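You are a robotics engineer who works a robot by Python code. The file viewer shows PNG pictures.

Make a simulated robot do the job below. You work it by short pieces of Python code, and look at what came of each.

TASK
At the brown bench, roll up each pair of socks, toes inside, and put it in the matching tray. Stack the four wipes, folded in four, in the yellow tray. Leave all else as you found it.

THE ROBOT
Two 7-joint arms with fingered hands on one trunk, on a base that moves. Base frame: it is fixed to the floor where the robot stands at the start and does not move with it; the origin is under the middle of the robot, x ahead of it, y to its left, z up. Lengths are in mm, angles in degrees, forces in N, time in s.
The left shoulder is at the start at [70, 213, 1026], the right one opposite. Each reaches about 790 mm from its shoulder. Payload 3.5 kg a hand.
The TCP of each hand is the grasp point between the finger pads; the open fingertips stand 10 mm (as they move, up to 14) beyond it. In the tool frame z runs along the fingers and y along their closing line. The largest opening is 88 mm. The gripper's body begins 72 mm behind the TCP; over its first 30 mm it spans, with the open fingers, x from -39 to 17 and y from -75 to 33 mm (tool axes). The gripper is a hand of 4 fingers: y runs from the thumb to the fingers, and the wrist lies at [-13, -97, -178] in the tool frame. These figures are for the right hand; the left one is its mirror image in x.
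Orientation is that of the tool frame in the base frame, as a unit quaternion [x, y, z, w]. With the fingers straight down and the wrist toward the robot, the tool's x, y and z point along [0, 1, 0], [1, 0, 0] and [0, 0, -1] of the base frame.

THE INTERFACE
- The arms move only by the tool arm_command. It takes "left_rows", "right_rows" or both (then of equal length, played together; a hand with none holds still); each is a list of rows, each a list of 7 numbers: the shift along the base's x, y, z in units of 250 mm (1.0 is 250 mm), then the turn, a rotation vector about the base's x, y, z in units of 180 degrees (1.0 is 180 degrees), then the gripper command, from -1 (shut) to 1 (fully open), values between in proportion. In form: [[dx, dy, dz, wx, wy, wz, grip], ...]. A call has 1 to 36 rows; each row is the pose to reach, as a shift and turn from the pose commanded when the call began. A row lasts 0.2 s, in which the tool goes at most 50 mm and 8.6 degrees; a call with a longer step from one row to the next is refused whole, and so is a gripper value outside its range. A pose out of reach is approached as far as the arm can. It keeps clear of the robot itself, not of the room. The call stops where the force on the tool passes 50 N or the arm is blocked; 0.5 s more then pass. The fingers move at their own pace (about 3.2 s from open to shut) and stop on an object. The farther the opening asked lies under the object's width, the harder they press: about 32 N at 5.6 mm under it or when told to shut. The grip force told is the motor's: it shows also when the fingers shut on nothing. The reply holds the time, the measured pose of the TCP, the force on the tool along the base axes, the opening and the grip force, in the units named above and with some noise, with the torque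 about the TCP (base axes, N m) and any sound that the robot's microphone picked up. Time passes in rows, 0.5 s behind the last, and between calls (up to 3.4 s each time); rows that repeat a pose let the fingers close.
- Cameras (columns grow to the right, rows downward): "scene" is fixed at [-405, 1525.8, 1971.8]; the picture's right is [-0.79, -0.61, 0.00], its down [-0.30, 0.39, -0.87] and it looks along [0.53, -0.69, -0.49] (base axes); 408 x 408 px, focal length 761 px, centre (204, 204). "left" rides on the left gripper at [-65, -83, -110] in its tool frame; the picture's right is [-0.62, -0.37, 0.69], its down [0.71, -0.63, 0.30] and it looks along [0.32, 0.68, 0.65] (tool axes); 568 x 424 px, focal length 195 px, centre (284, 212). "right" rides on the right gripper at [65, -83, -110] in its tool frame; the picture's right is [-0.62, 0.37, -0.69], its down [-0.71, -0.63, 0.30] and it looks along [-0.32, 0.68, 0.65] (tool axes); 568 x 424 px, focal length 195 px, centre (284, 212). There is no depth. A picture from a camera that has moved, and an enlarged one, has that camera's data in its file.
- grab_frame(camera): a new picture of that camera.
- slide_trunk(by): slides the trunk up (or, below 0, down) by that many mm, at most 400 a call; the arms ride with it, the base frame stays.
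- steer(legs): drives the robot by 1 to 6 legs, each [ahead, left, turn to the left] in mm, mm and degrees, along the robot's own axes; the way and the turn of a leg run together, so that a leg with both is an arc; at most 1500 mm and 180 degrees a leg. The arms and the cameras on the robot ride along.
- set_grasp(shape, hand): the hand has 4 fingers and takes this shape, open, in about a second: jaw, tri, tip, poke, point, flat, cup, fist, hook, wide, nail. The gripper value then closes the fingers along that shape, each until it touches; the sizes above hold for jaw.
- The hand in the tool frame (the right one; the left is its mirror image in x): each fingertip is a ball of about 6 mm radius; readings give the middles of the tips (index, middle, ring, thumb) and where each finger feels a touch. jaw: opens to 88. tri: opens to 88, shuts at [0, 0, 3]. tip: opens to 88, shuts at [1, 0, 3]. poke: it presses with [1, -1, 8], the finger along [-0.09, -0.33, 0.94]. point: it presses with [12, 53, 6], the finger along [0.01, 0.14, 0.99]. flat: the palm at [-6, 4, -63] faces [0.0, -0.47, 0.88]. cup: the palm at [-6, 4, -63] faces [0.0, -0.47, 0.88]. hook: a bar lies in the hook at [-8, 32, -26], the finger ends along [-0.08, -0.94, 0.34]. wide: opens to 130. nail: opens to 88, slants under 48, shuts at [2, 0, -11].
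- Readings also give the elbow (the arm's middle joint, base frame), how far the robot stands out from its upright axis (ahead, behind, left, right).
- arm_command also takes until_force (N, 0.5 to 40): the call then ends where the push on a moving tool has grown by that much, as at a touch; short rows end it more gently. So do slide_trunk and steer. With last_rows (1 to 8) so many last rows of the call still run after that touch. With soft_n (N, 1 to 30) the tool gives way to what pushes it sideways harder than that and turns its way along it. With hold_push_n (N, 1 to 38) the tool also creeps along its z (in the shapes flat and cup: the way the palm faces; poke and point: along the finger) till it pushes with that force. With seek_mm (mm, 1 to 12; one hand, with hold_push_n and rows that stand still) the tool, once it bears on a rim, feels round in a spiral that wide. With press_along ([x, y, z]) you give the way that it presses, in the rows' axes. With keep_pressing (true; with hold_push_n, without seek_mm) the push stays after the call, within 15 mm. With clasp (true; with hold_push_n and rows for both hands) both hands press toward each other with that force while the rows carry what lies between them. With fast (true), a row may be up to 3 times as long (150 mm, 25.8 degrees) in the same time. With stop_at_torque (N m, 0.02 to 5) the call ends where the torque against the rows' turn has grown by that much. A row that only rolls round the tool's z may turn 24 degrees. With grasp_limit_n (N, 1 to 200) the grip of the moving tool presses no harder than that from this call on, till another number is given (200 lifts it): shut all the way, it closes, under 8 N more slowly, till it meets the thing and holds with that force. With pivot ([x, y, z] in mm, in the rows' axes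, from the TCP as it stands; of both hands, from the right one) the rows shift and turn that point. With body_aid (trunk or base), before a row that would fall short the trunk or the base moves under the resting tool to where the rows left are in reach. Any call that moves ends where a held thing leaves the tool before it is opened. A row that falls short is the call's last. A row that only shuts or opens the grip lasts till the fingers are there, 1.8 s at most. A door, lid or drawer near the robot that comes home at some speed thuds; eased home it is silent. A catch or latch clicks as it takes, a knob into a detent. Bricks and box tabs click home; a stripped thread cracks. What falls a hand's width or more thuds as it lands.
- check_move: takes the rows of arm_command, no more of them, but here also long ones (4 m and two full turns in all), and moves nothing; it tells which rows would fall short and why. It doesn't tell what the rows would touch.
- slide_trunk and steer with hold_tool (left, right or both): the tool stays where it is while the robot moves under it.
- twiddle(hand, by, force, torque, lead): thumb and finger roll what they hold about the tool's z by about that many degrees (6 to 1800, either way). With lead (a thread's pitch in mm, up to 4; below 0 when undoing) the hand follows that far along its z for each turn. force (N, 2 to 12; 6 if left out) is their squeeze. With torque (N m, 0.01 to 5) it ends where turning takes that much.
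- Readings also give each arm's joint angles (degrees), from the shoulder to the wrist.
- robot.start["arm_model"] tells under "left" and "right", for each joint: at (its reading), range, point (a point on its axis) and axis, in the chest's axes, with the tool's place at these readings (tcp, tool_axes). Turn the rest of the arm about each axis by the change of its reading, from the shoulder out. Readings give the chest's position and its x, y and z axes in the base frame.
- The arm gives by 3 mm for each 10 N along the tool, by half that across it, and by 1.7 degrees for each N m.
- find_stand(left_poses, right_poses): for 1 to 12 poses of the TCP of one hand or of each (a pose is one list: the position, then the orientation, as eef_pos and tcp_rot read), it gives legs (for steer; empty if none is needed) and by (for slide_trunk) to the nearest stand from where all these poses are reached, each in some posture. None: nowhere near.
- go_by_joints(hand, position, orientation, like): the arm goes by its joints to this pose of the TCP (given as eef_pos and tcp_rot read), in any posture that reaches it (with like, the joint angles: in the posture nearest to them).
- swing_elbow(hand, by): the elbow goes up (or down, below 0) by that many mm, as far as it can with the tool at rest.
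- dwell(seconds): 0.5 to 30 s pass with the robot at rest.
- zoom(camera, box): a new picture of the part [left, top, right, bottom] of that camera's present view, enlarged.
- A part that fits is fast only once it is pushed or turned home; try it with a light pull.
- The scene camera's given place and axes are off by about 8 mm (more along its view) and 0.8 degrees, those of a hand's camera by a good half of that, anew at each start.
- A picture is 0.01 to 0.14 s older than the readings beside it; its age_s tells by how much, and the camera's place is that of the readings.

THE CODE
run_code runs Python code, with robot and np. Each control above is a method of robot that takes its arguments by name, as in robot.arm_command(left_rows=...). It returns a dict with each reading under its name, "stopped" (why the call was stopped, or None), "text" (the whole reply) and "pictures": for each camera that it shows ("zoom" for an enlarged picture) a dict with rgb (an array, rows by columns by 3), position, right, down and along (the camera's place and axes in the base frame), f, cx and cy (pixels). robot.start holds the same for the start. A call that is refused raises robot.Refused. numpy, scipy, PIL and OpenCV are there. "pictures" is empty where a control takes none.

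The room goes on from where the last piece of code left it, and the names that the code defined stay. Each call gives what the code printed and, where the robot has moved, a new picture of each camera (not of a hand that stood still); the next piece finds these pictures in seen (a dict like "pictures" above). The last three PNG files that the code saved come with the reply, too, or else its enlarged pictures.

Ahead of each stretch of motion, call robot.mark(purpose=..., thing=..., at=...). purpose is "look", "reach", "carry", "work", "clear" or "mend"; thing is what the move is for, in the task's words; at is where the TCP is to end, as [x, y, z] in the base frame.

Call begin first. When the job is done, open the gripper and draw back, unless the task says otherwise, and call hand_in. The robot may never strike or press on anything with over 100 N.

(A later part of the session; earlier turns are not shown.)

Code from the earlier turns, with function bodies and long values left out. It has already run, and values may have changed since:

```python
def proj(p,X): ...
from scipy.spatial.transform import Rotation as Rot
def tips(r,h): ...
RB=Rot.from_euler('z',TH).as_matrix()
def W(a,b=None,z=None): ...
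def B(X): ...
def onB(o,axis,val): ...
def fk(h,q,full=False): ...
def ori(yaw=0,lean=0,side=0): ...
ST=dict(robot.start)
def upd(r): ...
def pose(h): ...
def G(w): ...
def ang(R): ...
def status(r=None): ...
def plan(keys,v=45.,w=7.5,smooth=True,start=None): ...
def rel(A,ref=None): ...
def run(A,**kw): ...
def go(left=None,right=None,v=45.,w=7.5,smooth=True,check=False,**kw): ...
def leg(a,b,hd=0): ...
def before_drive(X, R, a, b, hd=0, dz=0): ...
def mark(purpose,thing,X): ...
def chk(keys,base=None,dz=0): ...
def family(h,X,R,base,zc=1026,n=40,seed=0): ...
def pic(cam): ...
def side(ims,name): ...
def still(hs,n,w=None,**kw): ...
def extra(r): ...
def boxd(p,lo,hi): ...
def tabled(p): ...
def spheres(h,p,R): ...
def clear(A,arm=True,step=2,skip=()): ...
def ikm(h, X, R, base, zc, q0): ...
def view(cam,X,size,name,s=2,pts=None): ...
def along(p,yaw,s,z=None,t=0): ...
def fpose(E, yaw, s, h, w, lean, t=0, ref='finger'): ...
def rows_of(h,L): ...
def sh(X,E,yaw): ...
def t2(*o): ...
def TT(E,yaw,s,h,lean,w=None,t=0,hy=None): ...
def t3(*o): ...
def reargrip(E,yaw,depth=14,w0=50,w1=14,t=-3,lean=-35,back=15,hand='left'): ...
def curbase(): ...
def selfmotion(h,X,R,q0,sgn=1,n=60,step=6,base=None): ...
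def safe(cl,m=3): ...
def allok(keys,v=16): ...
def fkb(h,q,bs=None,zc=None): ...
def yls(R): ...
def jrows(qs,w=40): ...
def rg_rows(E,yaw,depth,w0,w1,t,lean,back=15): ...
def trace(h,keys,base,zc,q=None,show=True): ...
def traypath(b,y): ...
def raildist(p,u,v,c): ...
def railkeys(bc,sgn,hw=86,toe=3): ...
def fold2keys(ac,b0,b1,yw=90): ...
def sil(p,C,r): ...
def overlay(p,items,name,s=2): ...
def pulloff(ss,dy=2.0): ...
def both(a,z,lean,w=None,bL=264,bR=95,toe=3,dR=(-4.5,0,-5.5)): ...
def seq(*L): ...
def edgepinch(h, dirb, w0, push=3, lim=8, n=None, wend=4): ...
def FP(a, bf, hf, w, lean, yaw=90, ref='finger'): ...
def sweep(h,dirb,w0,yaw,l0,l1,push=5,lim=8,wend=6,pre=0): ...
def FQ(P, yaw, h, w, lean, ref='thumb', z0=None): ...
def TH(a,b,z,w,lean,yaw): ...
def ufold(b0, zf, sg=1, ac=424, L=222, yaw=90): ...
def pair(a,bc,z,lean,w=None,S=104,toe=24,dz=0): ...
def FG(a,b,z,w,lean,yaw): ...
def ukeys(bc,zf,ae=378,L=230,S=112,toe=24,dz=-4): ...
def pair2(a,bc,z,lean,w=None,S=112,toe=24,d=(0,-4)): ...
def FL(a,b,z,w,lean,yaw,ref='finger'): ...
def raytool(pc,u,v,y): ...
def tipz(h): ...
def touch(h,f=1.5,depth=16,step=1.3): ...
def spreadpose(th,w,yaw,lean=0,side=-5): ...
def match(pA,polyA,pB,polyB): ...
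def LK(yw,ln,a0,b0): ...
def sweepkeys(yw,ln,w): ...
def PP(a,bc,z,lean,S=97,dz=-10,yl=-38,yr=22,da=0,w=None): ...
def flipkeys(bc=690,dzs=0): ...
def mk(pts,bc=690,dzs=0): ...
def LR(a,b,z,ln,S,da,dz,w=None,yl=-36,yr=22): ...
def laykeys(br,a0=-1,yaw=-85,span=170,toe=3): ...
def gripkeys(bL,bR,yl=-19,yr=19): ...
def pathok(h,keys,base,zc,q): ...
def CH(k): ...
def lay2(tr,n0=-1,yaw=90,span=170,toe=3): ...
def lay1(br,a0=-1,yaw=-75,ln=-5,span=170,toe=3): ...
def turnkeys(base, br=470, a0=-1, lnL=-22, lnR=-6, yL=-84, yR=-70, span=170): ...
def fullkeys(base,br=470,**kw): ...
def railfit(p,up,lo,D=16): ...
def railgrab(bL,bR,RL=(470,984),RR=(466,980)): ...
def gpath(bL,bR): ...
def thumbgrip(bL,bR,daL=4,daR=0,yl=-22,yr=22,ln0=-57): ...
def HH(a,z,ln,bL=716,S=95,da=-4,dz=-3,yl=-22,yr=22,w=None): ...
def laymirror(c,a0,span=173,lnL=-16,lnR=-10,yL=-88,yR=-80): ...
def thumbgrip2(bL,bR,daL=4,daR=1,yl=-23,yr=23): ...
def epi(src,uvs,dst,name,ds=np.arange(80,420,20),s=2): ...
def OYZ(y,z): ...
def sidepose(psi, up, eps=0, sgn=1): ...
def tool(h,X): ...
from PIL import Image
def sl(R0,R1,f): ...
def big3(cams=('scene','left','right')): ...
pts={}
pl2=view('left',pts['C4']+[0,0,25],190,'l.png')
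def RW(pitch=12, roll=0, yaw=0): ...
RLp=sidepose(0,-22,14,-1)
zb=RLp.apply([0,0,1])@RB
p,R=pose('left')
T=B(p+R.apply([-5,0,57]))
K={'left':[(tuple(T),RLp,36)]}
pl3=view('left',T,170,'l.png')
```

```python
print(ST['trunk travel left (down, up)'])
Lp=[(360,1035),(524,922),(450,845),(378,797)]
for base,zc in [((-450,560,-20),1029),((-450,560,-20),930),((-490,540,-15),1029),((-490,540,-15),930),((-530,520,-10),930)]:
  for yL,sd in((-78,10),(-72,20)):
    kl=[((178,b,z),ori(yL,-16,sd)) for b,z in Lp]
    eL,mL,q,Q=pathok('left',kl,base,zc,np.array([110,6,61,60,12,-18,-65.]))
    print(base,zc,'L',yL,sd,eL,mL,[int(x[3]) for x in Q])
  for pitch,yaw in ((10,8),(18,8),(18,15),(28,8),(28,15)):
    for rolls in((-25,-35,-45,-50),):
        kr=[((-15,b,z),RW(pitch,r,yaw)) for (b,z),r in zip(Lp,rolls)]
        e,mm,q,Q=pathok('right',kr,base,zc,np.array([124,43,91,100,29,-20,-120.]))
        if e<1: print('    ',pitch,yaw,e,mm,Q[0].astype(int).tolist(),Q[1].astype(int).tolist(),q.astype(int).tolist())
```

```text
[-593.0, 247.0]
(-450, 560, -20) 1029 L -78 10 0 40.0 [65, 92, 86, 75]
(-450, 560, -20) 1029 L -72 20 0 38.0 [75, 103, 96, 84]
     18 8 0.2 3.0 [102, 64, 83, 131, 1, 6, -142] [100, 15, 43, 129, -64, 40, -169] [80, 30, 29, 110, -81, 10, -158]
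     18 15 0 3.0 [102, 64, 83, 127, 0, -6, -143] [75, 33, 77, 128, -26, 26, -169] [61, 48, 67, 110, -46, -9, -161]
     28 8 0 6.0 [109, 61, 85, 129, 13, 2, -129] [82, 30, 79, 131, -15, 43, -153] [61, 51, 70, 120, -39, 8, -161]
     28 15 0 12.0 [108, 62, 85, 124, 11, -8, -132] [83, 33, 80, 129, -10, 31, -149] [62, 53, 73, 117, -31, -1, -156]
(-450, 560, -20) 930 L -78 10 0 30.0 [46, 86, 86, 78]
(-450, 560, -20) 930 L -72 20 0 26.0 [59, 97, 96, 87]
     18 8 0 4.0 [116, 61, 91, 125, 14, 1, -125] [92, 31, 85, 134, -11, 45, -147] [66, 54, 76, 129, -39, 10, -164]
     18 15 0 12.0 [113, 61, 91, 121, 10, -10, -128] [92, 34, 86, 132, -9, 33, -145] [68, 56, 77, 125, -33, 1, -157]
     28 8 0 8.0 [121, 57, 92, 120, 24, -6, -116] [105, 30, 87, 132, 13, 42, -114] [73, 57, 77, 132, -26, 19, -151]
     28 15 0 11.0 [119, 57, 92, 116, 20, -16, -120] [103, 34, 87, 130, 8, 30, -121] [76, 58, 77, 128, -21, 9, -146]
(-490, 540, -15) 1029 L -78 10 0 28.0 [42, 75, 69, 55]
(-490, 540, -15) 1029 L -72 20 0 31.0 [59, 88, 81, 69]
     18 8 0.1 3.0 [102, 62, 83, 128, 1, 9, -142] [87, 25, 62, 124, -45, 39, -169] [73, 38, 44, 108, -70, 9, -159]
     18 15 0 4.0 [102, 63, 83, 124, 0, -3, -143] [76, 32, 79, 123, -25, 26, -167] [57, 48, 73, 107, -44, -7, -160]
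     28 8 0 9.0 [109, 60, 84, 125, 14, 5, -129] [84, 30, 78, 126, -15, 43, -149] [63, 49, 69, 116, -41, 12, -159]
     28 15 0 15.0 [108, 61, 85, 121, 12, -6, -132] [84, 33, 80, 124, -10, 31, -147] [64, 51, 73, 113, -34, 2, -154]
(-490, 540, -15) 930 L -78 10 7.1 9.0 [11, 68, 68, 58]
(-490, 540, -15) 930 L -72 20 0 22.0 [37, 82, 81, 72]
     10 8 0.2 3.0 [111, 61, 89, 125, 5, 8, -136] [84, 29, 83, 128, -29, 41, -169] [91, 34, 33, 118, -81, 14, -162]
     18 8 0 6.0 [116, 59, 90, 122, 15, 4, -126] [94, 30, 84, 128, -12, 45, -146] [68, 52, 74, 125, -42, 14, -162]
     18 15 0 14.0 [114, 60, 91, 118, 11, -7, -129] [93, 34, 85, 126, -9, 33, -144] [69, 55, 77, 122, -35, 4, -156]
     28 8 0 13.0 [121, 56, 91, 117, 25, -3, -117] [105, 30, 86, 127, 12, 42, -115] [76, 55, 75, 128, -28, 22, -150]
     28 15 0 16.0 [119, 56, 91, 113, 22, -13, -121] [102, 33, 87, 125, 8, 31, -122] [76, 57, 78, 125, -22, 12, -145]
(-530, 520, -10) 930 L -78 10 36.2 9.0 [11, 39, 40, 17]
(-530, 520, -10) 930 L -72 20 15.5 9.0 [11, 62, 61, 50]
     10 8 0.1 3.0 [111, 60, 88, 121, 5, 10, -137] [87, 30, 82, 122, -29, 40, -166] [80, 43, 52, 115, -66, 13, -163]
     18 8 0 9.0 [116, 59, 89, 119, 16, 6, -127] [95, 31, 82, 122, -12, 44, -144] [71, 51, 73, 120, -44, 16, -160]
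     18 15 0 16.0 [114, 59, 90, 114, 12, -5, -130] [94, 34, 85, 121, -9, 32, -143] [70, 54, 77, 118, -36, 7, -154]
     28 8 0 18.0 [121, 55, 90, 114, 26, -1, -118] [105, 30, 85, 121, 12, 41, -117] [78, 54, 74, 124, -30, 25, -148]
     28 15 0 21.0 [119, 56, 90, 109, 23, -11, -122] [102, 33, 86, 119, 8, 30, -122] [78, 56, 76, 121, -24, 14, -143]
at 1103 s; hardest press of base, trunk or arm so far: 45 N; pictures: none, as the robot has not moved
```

```python
lb=(-465,550,-18)
lg=leg(*lb);print(lg)
mark('carry','white wipe',(-47,363,1032))
upd(robot.steer(legs=[lg]));status()
pR,RR0=pose('right');pL,RL0=pose('left');pR=B(pR);pL=B(pL)
RR1=RW(26,-25,12);RL1=ori(-78,-16,10)
d0=pL-pR;d1=np.array([192.,0,4]);rv=Rot.align_vectors([d1],[d0])[0].as_rotvec()
K={'left':[],'right':[]}
for f,z in((.33,1165),(.67,1118),(1,1058)):
    r=pR+(np.array([-12,345,0])-pR)*f;r[2]=z;d=Rot.from_rotvec(rv*f).apply(d0);d*=(186 if f<1 else 192)/np.linalg.norm(d)
    K['right'].append((tuple(r),sl(RR0,RR1,f),None));K['left'].append((tuple(r+d),sl(RL0,RL1,f),None))
A=plan(K,v=20,w=6);print([int(np.linalg.norm(l[0]-r[0])) for l,r in zip(A['left'],A['right'])]);print(allok(K),clear(A))
```

```text
[-126.86777834113697, -211.98899245357907, -17.799999999999997]
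left [ -37.   374.2 1031.9] yaw/lean/side [-17.7 -14.2 -67.9] w 0.0 gf 8.3 F [-0.1, -1.3, -1.2] q [103, 47, 87, 131, 17, 32, -6] elbow [ -69.4  861.2 1080.1]
right [ -40.2  310.5 1214.3] yaw/lean/side [ 80.5 -40.5  -3. ] w 0.0 gf 8.0 F [-0.8, 1.1, 1.6] q [124, 43, 91, 70, 28, -73, -85] elbow [-330.5   99.9 1163.1]
t 1105.1 base [-463.2  552.9] -17.4 chest z 1030.1 stopped None
[191, 189, 188, 187, 186, 185, 185, 185, 185, 186, 185, 186, 187, 189, 191]
True {'left': {}, 'right': {}}
at 1105 s; hardest press of base, trunk or arm so far: 45 N; pictures: scene, right, left
```

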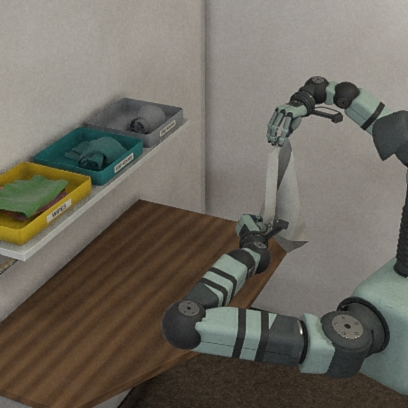

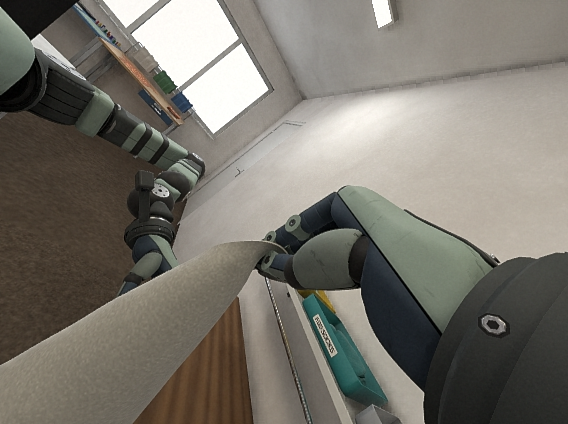

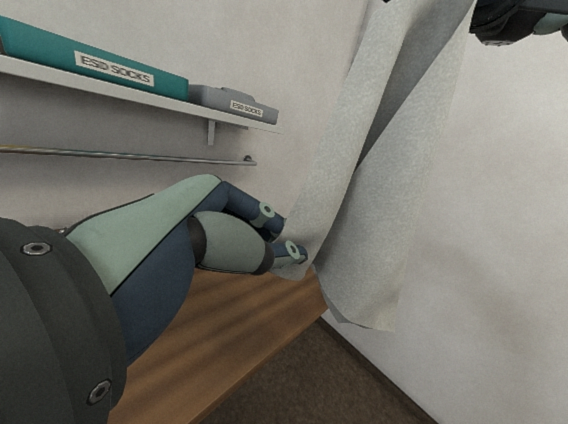

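```python
mark('work','white wipe',K['left'][-1][0])
run(A);still(['left','right'],4);status()
ps=view('scene',(85,345,950),480,'s.png');pl=pic('left');pr=pic('right')
Image.fromarray(pl['rgb']).resize((1136,848),Image.LANCZOS).save('l.png');Image.fromarray(pr['rgb']).resize((1136,848),Image.LANCZOS).save('r.png')
```

```text
left [ 180.3  344.4 1062.5] yaw/lean/side [-78.2 -15.7   9.9] w 0.0 gf 8.1 F [-0.9, -0.7, -0.7] q [123, 7, 59, 46, 26, -40, -76] elbow [ -87.6  670.2 1181. ]
right [ -12.5  345.4 1059.2] yaw/lean/side [ 90.4 -22.6 -61.7] w 0.0 gf 7.5 F [1.2, 3.0, 1.5] q [115, 64, 81, 124, 10, -6, -130] elbow [-402.6   47.  1091. ]
t 1110.9 base [-463.4  552.8] -17.4 chest z 1030.8 stopped None
at 1111 s; hardest press of base, trunk or arm so far: 45 N; pictures: scene, right, left, s.png, l.png, r.png
```

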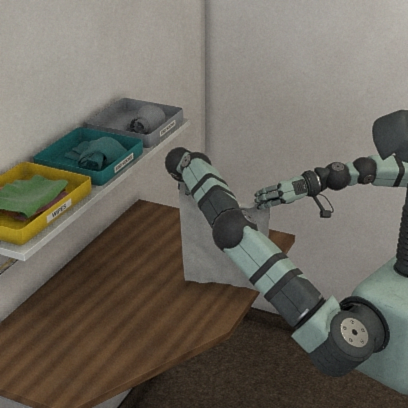

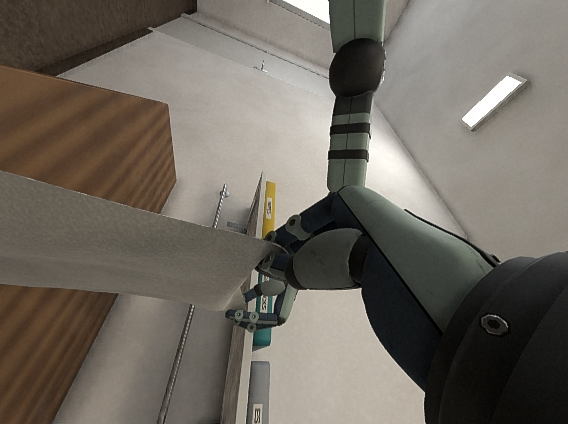

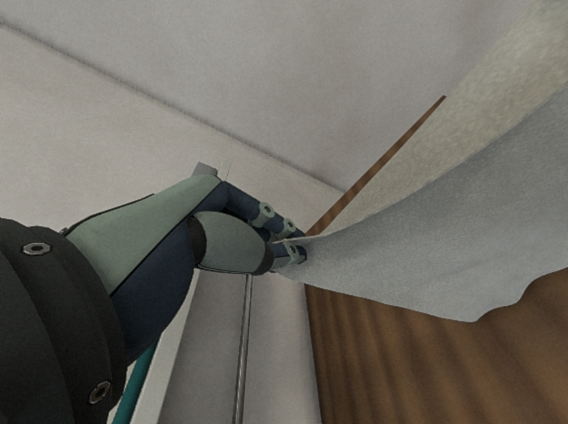

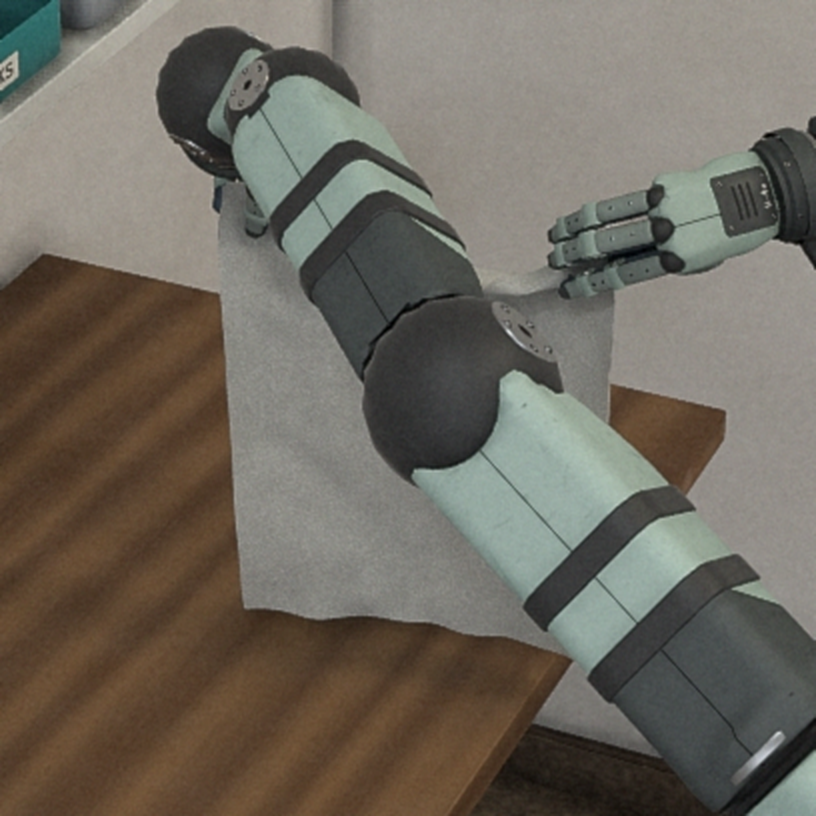

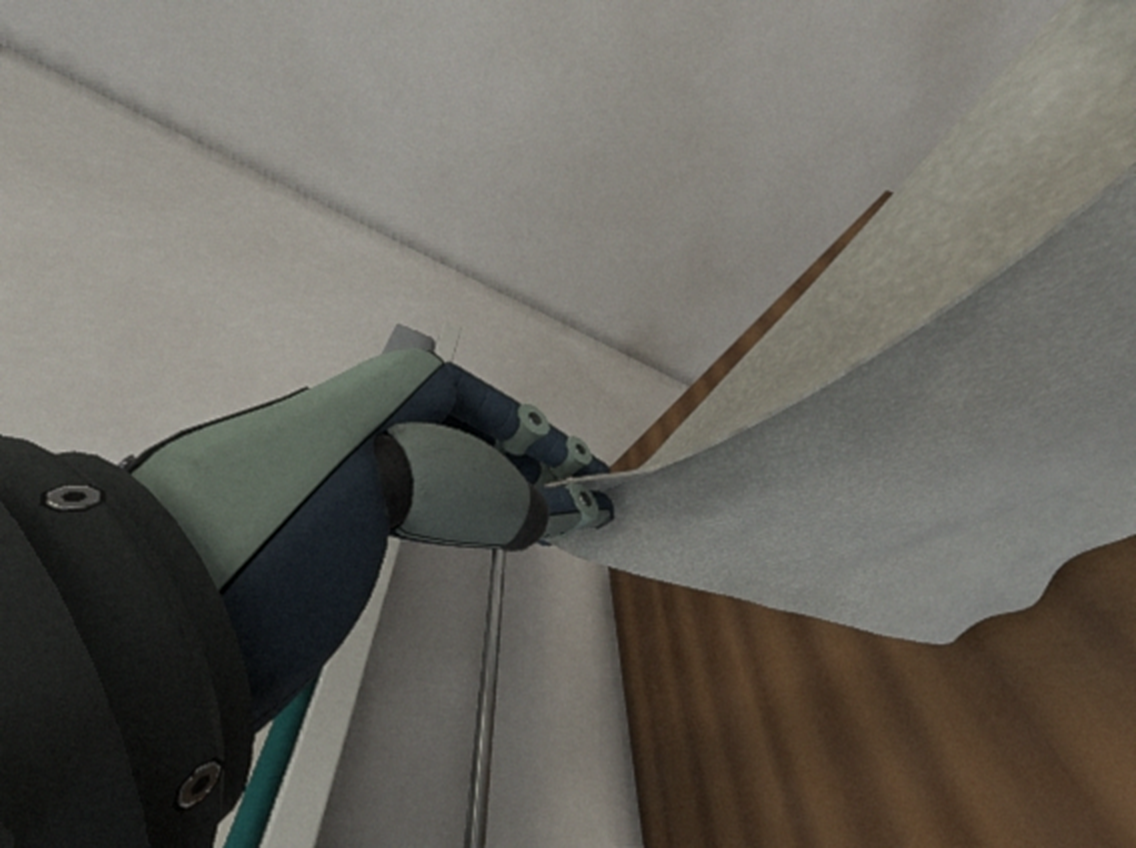

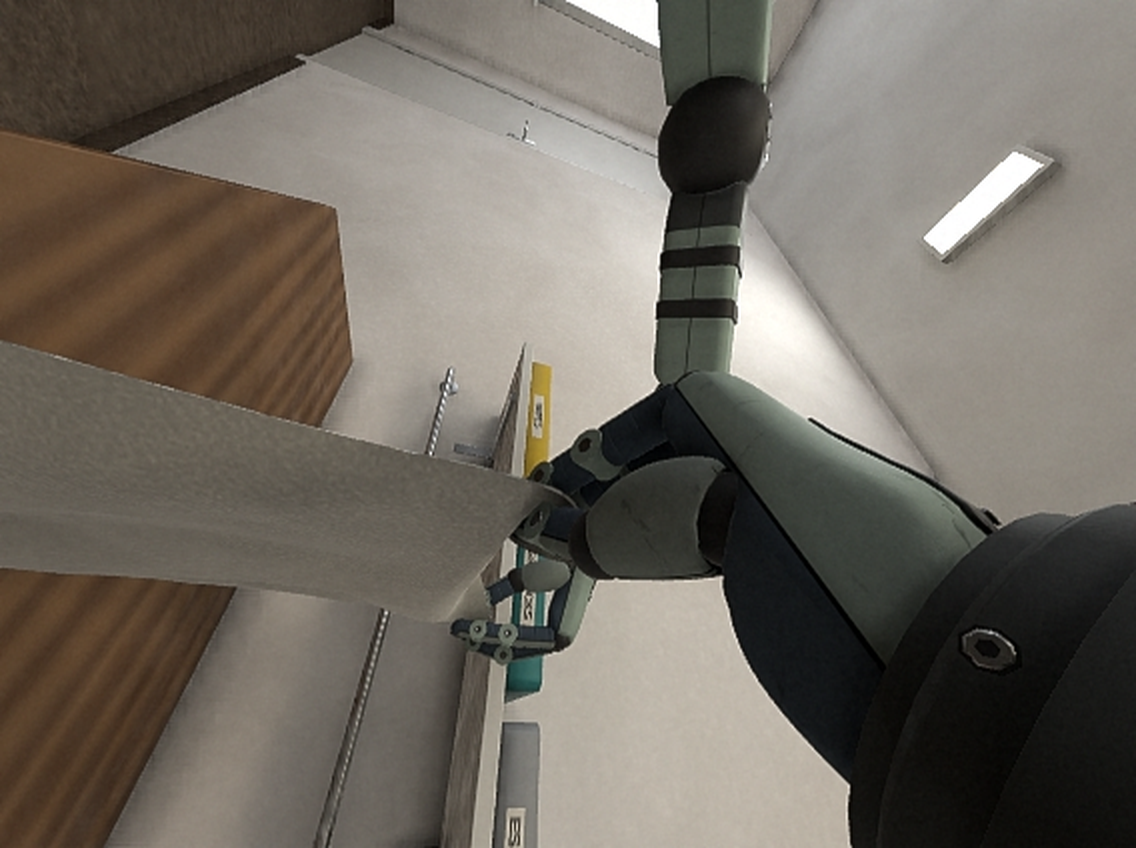

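```python
X,e=t3((ps,245,606),(pl,945,645));print('C1',X.round(0),e)
for uv in[(220,190),(218,240),(612,295),(608,420),(573,658),(420,622)]:
    print(uv,onB((ps,uv[0]/2,uv[1]/2),1,347))
for h in('left','right'): print(h,proj(ps,pose(h)[0])*2)
pl2=view('left',B(pose('left')[0]),150,'l.png');pr2=view('right',B(pose('right')[0]),150,'r.png');ps2=view('scene',(0,345,1040),180,'s.png')
```

```text
C1 [185. 367. 795.] [0.3, 0.3]
(220, 190) [ 207.1  347.  1071.1]
(218, 240) [ 209.2  347.  1037.4]
(612, 295) [ -37.   347.  1059.2]
(608, 420) [-38.  347.  977.4]
(573, 658) [-22.7 347.  806.4]
(420, 622) [ 76.9 347.  802.9]
left [263.60800793 210.26920004]
right [571.9408307  284.57852246]
at 1111 s; hardest press of base, trunk or arm so far: 45 N; pictures: l.png, r.png, s.png
```

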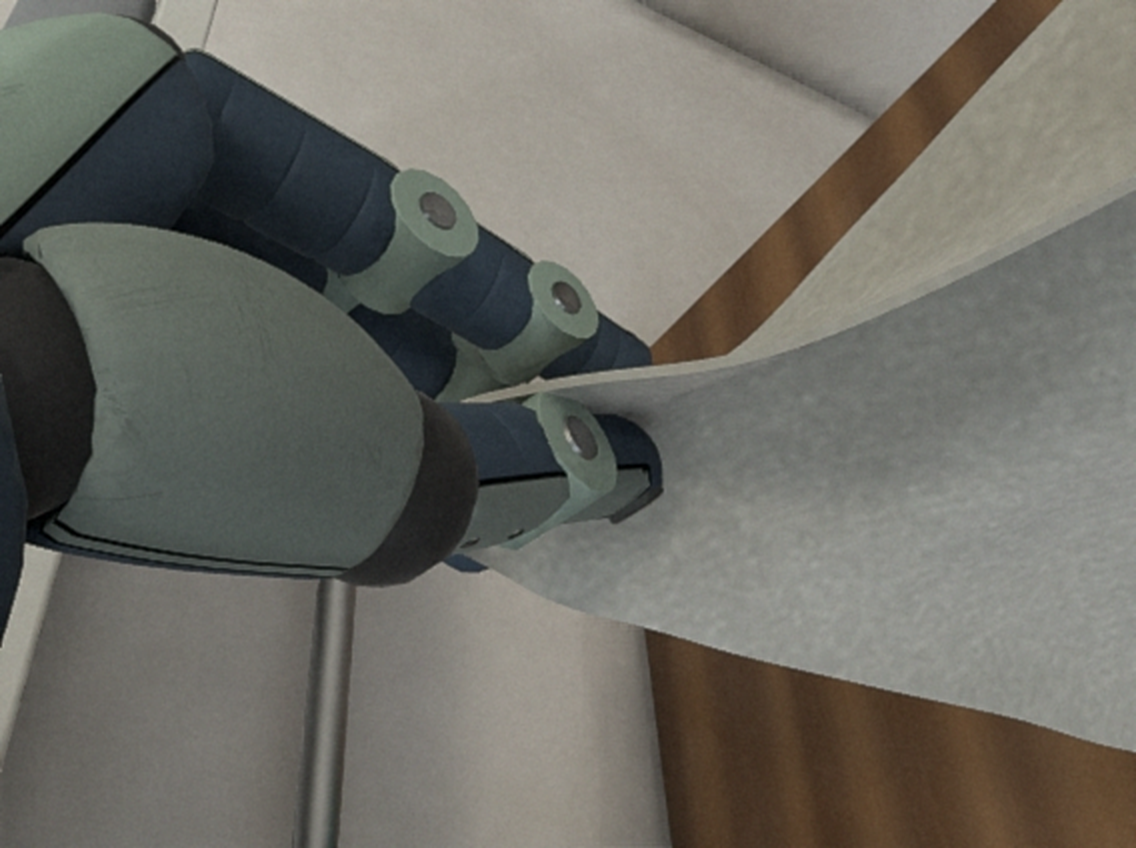

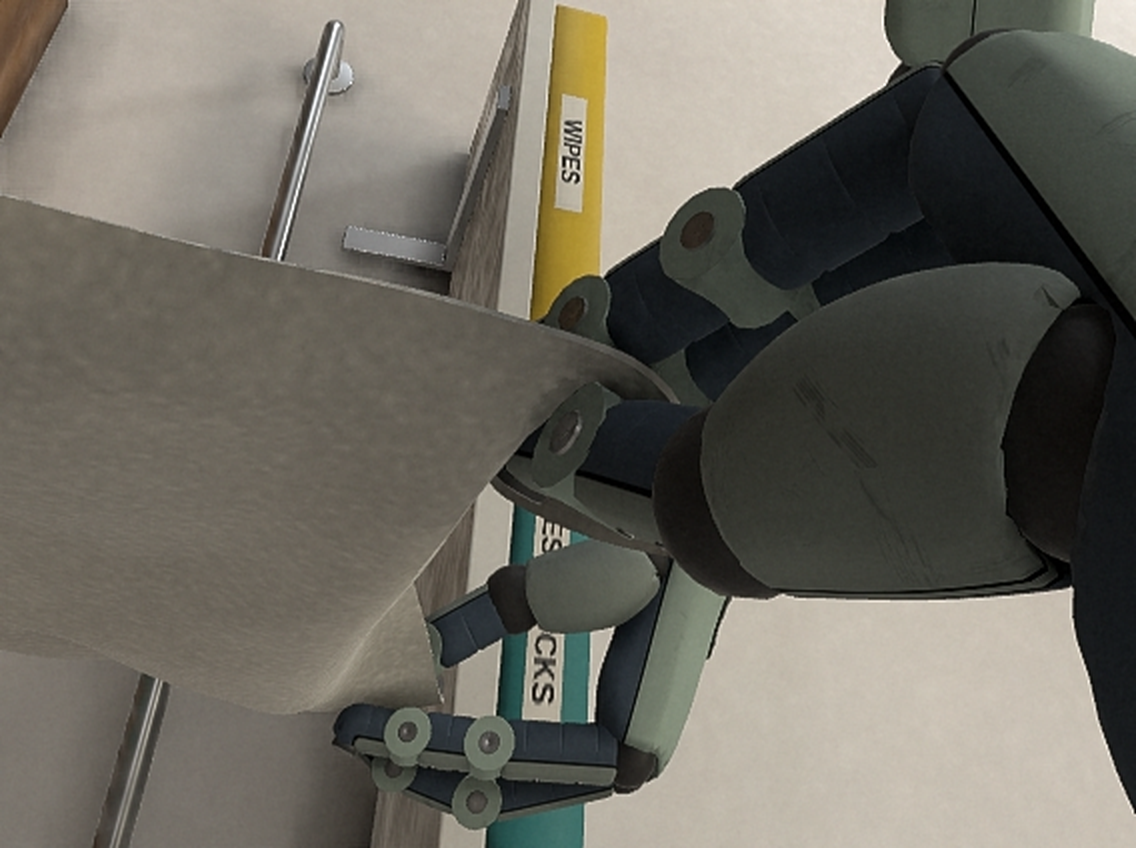

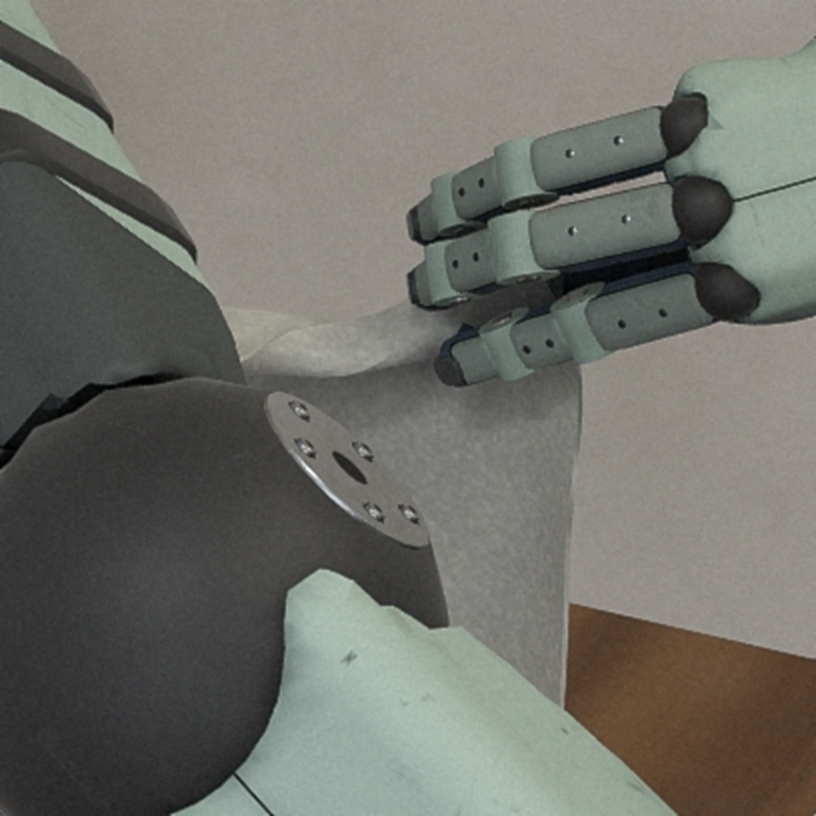

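```python
def LK(b,z,roll,pitch=24,aR=-13,span=197,ln=-16,db=0):
    return {'left':((aR+span,b,z),ori(-78,ln,8),None),'right':((aR,b+db,z-3.5),RW(pitch,roll,11),None)}
K=seq(LK(335,1044,-25,22),LK(375,1022,-26,22),LK(430,985,-28,24),LK(482,946,-30,26),LK(508,922,-32,27))
K2=seq(LK(498,895,-36,27),LK(468,866,-40,26),LK(428,832,-45,26),LK(394,809,-48,25),LK(372,799,-50,25))
KK={h:K[h]+K2[h] for h in K}
ok=allok(KK);print(ok,clear(plan(KK,v=16)))
if ok:
    mark('work','white wipe',K['left'][-1][0])
    go(**K,v=16);still(['left','right'],2);status()
ps=view('scene',(85,420,840),420,'s.png');pl=pic('left');pr=pic('right')
Image.fromarray(pl['rgb']).resize((1136,848),Image.LANCZOS).save('l.png');Image.fromarray(pr['rgb']).resize((1136,848),Image.LANCZOS).save('r.png')
```

```text
True {'left': {}, 'right': {}}
left [183.2 507.7 921.4] yaw/lean/side [-77.8 -16.4   8.3] w 0.0 gf 7.9 F [-1.1, -0.7, -0.5] q [119, 41, 55, 82, 18, -25, -88] elbow [ -73.7  838.7 1131.1]
right [-12.9 507.7 917.9] yaw/lean/side [ 85.1 -27.9 -59.2] w 0.0 gf 7.9 F [1.4, 3.2, 1.5] q [88, 35, 73, 130, -16, 34, -152] elbow [-261.7  113.2 1015. ]
t 1115.9 base [-463.4  552.8] -17.4 chest z 1029.7 stopped None
at 1116 s; hardest press of base, trunk or arm so far: 45 N; pictures: scene, right, left, s.png, l.png, r.png
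```

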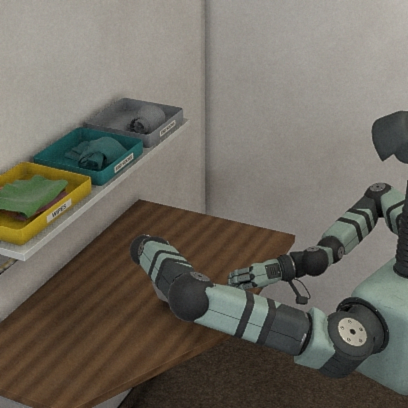

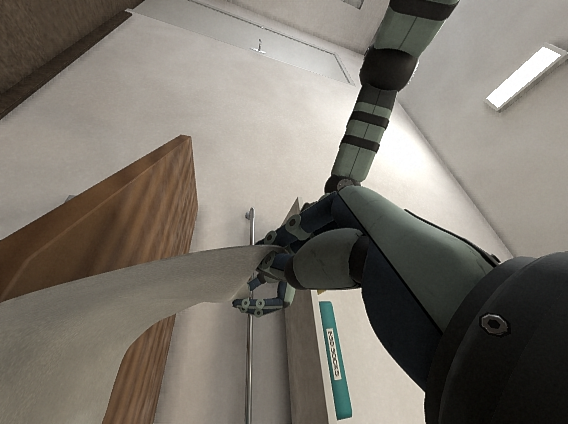

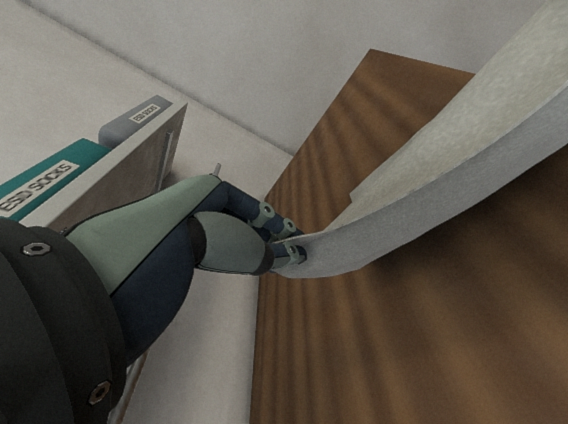

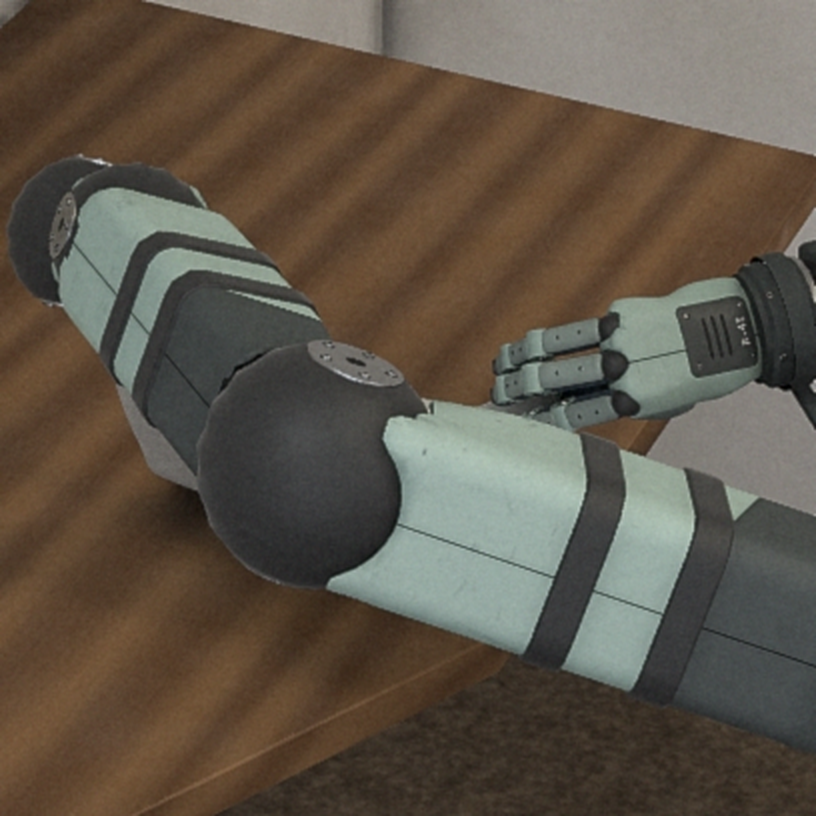

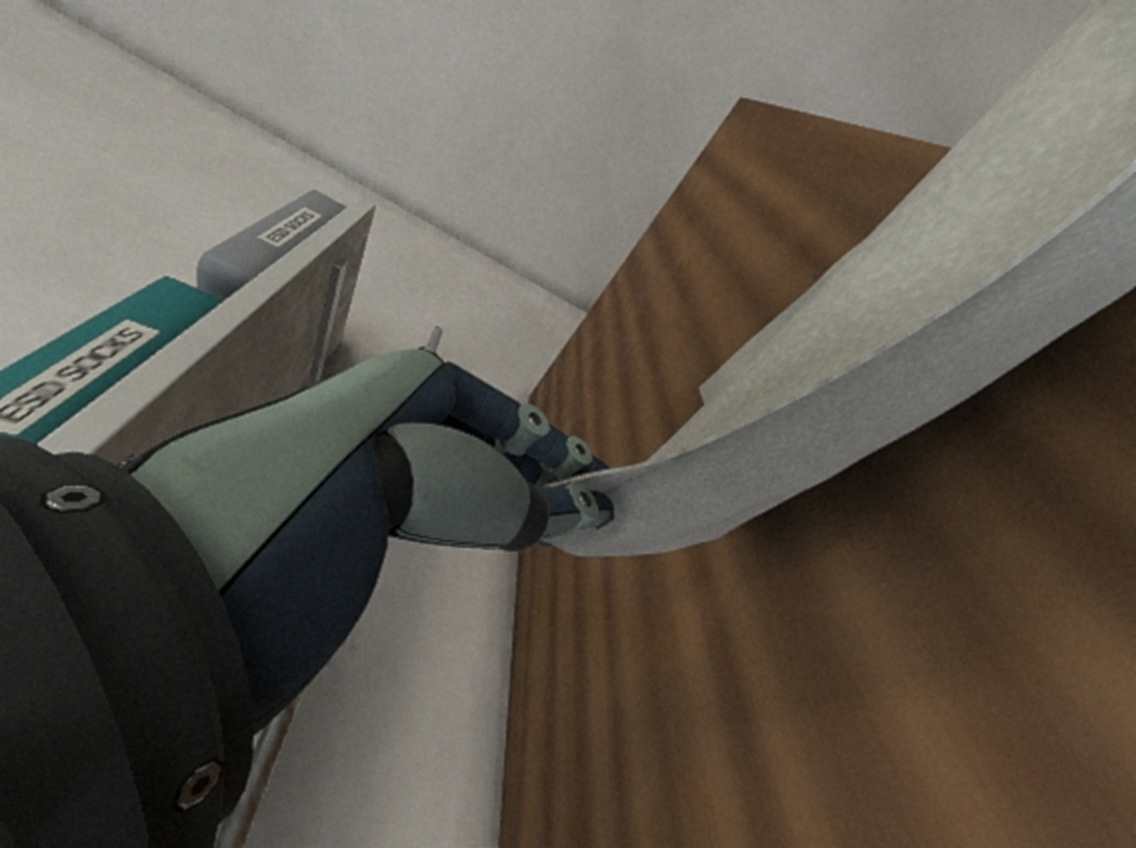

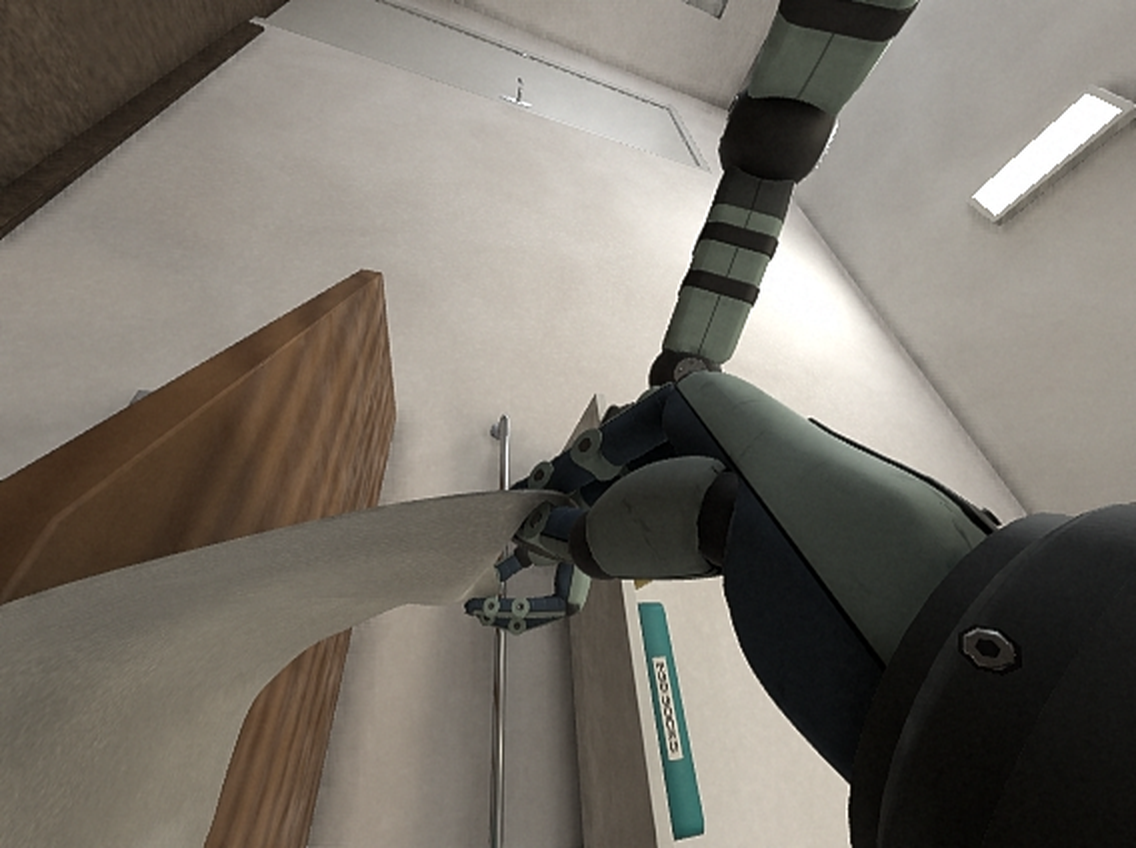

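```python
for uv in[(700,387),(704,405),(770,327),(860,243),(950,148),(1085,0)]: print(uv,onB((pl,uv[0]/2,uv[1]/2),2,784))
for uv in[(205,846),(230,765),(252,705),(0,605)]: print('r',uv,onB((pr,uv[0]/2,uv[1]/2),2,782))
pl2=view('left',(150,360,785),260,'l.png')
```

```text
(700, 387) [193.3 343.3 784. ]
(704, 405) [196.4 363.2 784. ]
(770, 327) [124.8 347.  784. ]
(860, 243) [ 56.  345.6 784. ]
(950, 148) [ -1.  337.5 784. ]
(1085, 0) [-68.7 325.2 784. ]
r (205, 846) [192.6 399.5 782. ]
r (230, 765) [191.2 432.2 782. ]
r (252, 705) [196.2 460.2 782. ]
r (0, 605) [ -7.2 481.3 782. ]
at 1116 s; hardest press of base, trunk or arm so far: 45 N; pictures: l.png
```

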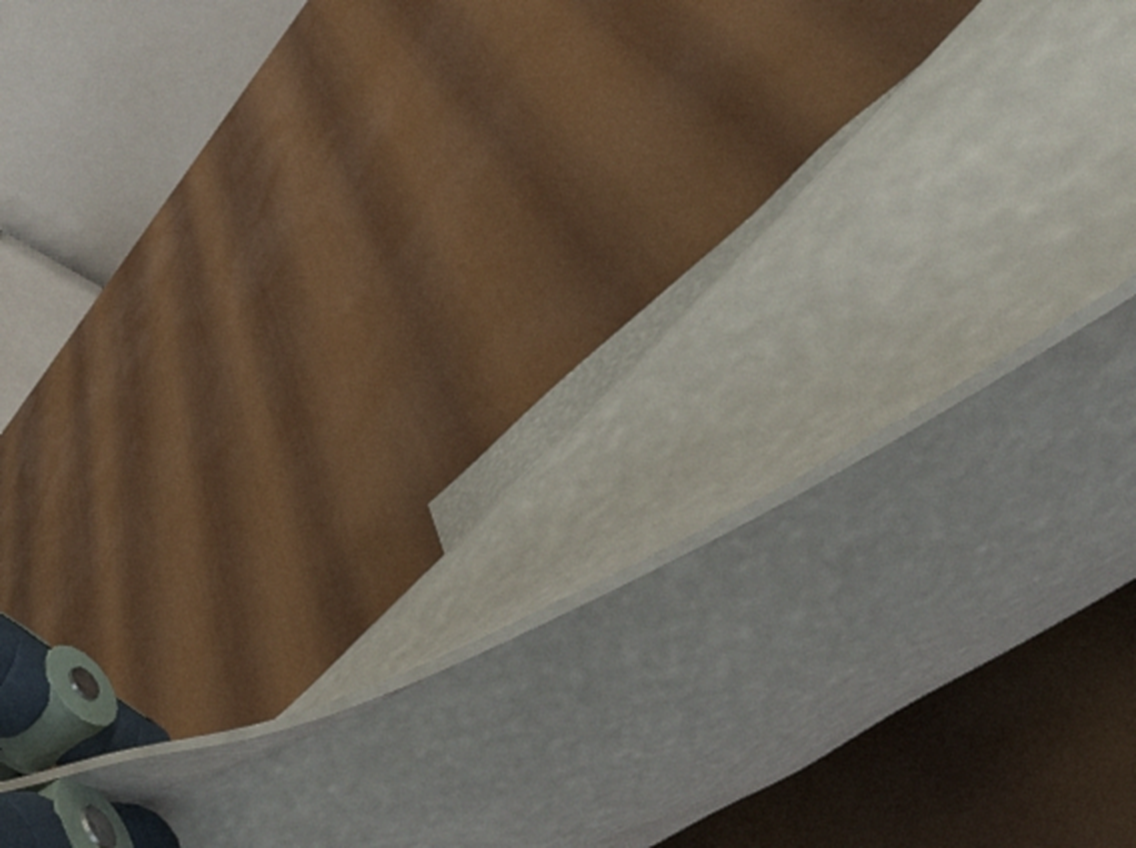

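```python
K2=seq(LK(497,895,-36,27,-15,ln=-15),LK(466,866,-40,26,-17,ln=-13),LK(425,832,-45,25,-19,ln=-10),LK(390,809,-49,24,-20,ln=-6),LK(368,799,-52,23,-20,ln=-4))
ok=allok(K2);print(ok,clear(plan(K2,v=16)))
if ok:
    mark('work','white wipe',K2['left'][-1][0])
    go(**K2,v=[16,16,16,13,8]);still(['left','right'],1);status();print(tipz('left').round(),tipz('right').round())
ps=view('scene',(85,410,800),380,'s.png');pl=pic('left');pr=pic('right')
Image.fromarray(pl['rgb']).resize((1136,848),Image.LANCZOS).save('l.png');Image.fromarray(pr['rgb']).resize((1136,848),Image.LANCZOS).save('r.png')
```

```text
True {'left': {}, 'right': {}}
left [177.3 368.1 799.4] yaw/lean/side [-77.9  -3.8   8. ] w 0.0 gf 7.2 F [-1.7, -1.1, 0.8] q [102, 9, 54, 55, 22, -23, -84] elbow [ -48.5  670.1 1075.9]
right [-19.9 368.4 795.6] yaw/lean/side [ 74.3 -46.3 -55.2] w 0.0 gf 8.1 F [1.9, 2.9, 1.5] q [62, 51, 65, 116, -47, 1, -160] elbow [-358.    74.4  924.9]
t 1121.2 base [-463.4  552.8] -17.4 chest z 1030.2 stopped None
[[171. 363. 794.]
 [188. 368. 797.]
 [199. 375. 802.]
 [176. 375. 795.]] [[-20. 375. 791.]
 [-12. 363. 801.]
 [-10. 352. 807.]
 [-18. 365. 790.]]
at 1121 s; hardest press of base, trunk or arm so far: 45 N; pictures: scene, right, left, s.png, l.png, r.png
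```

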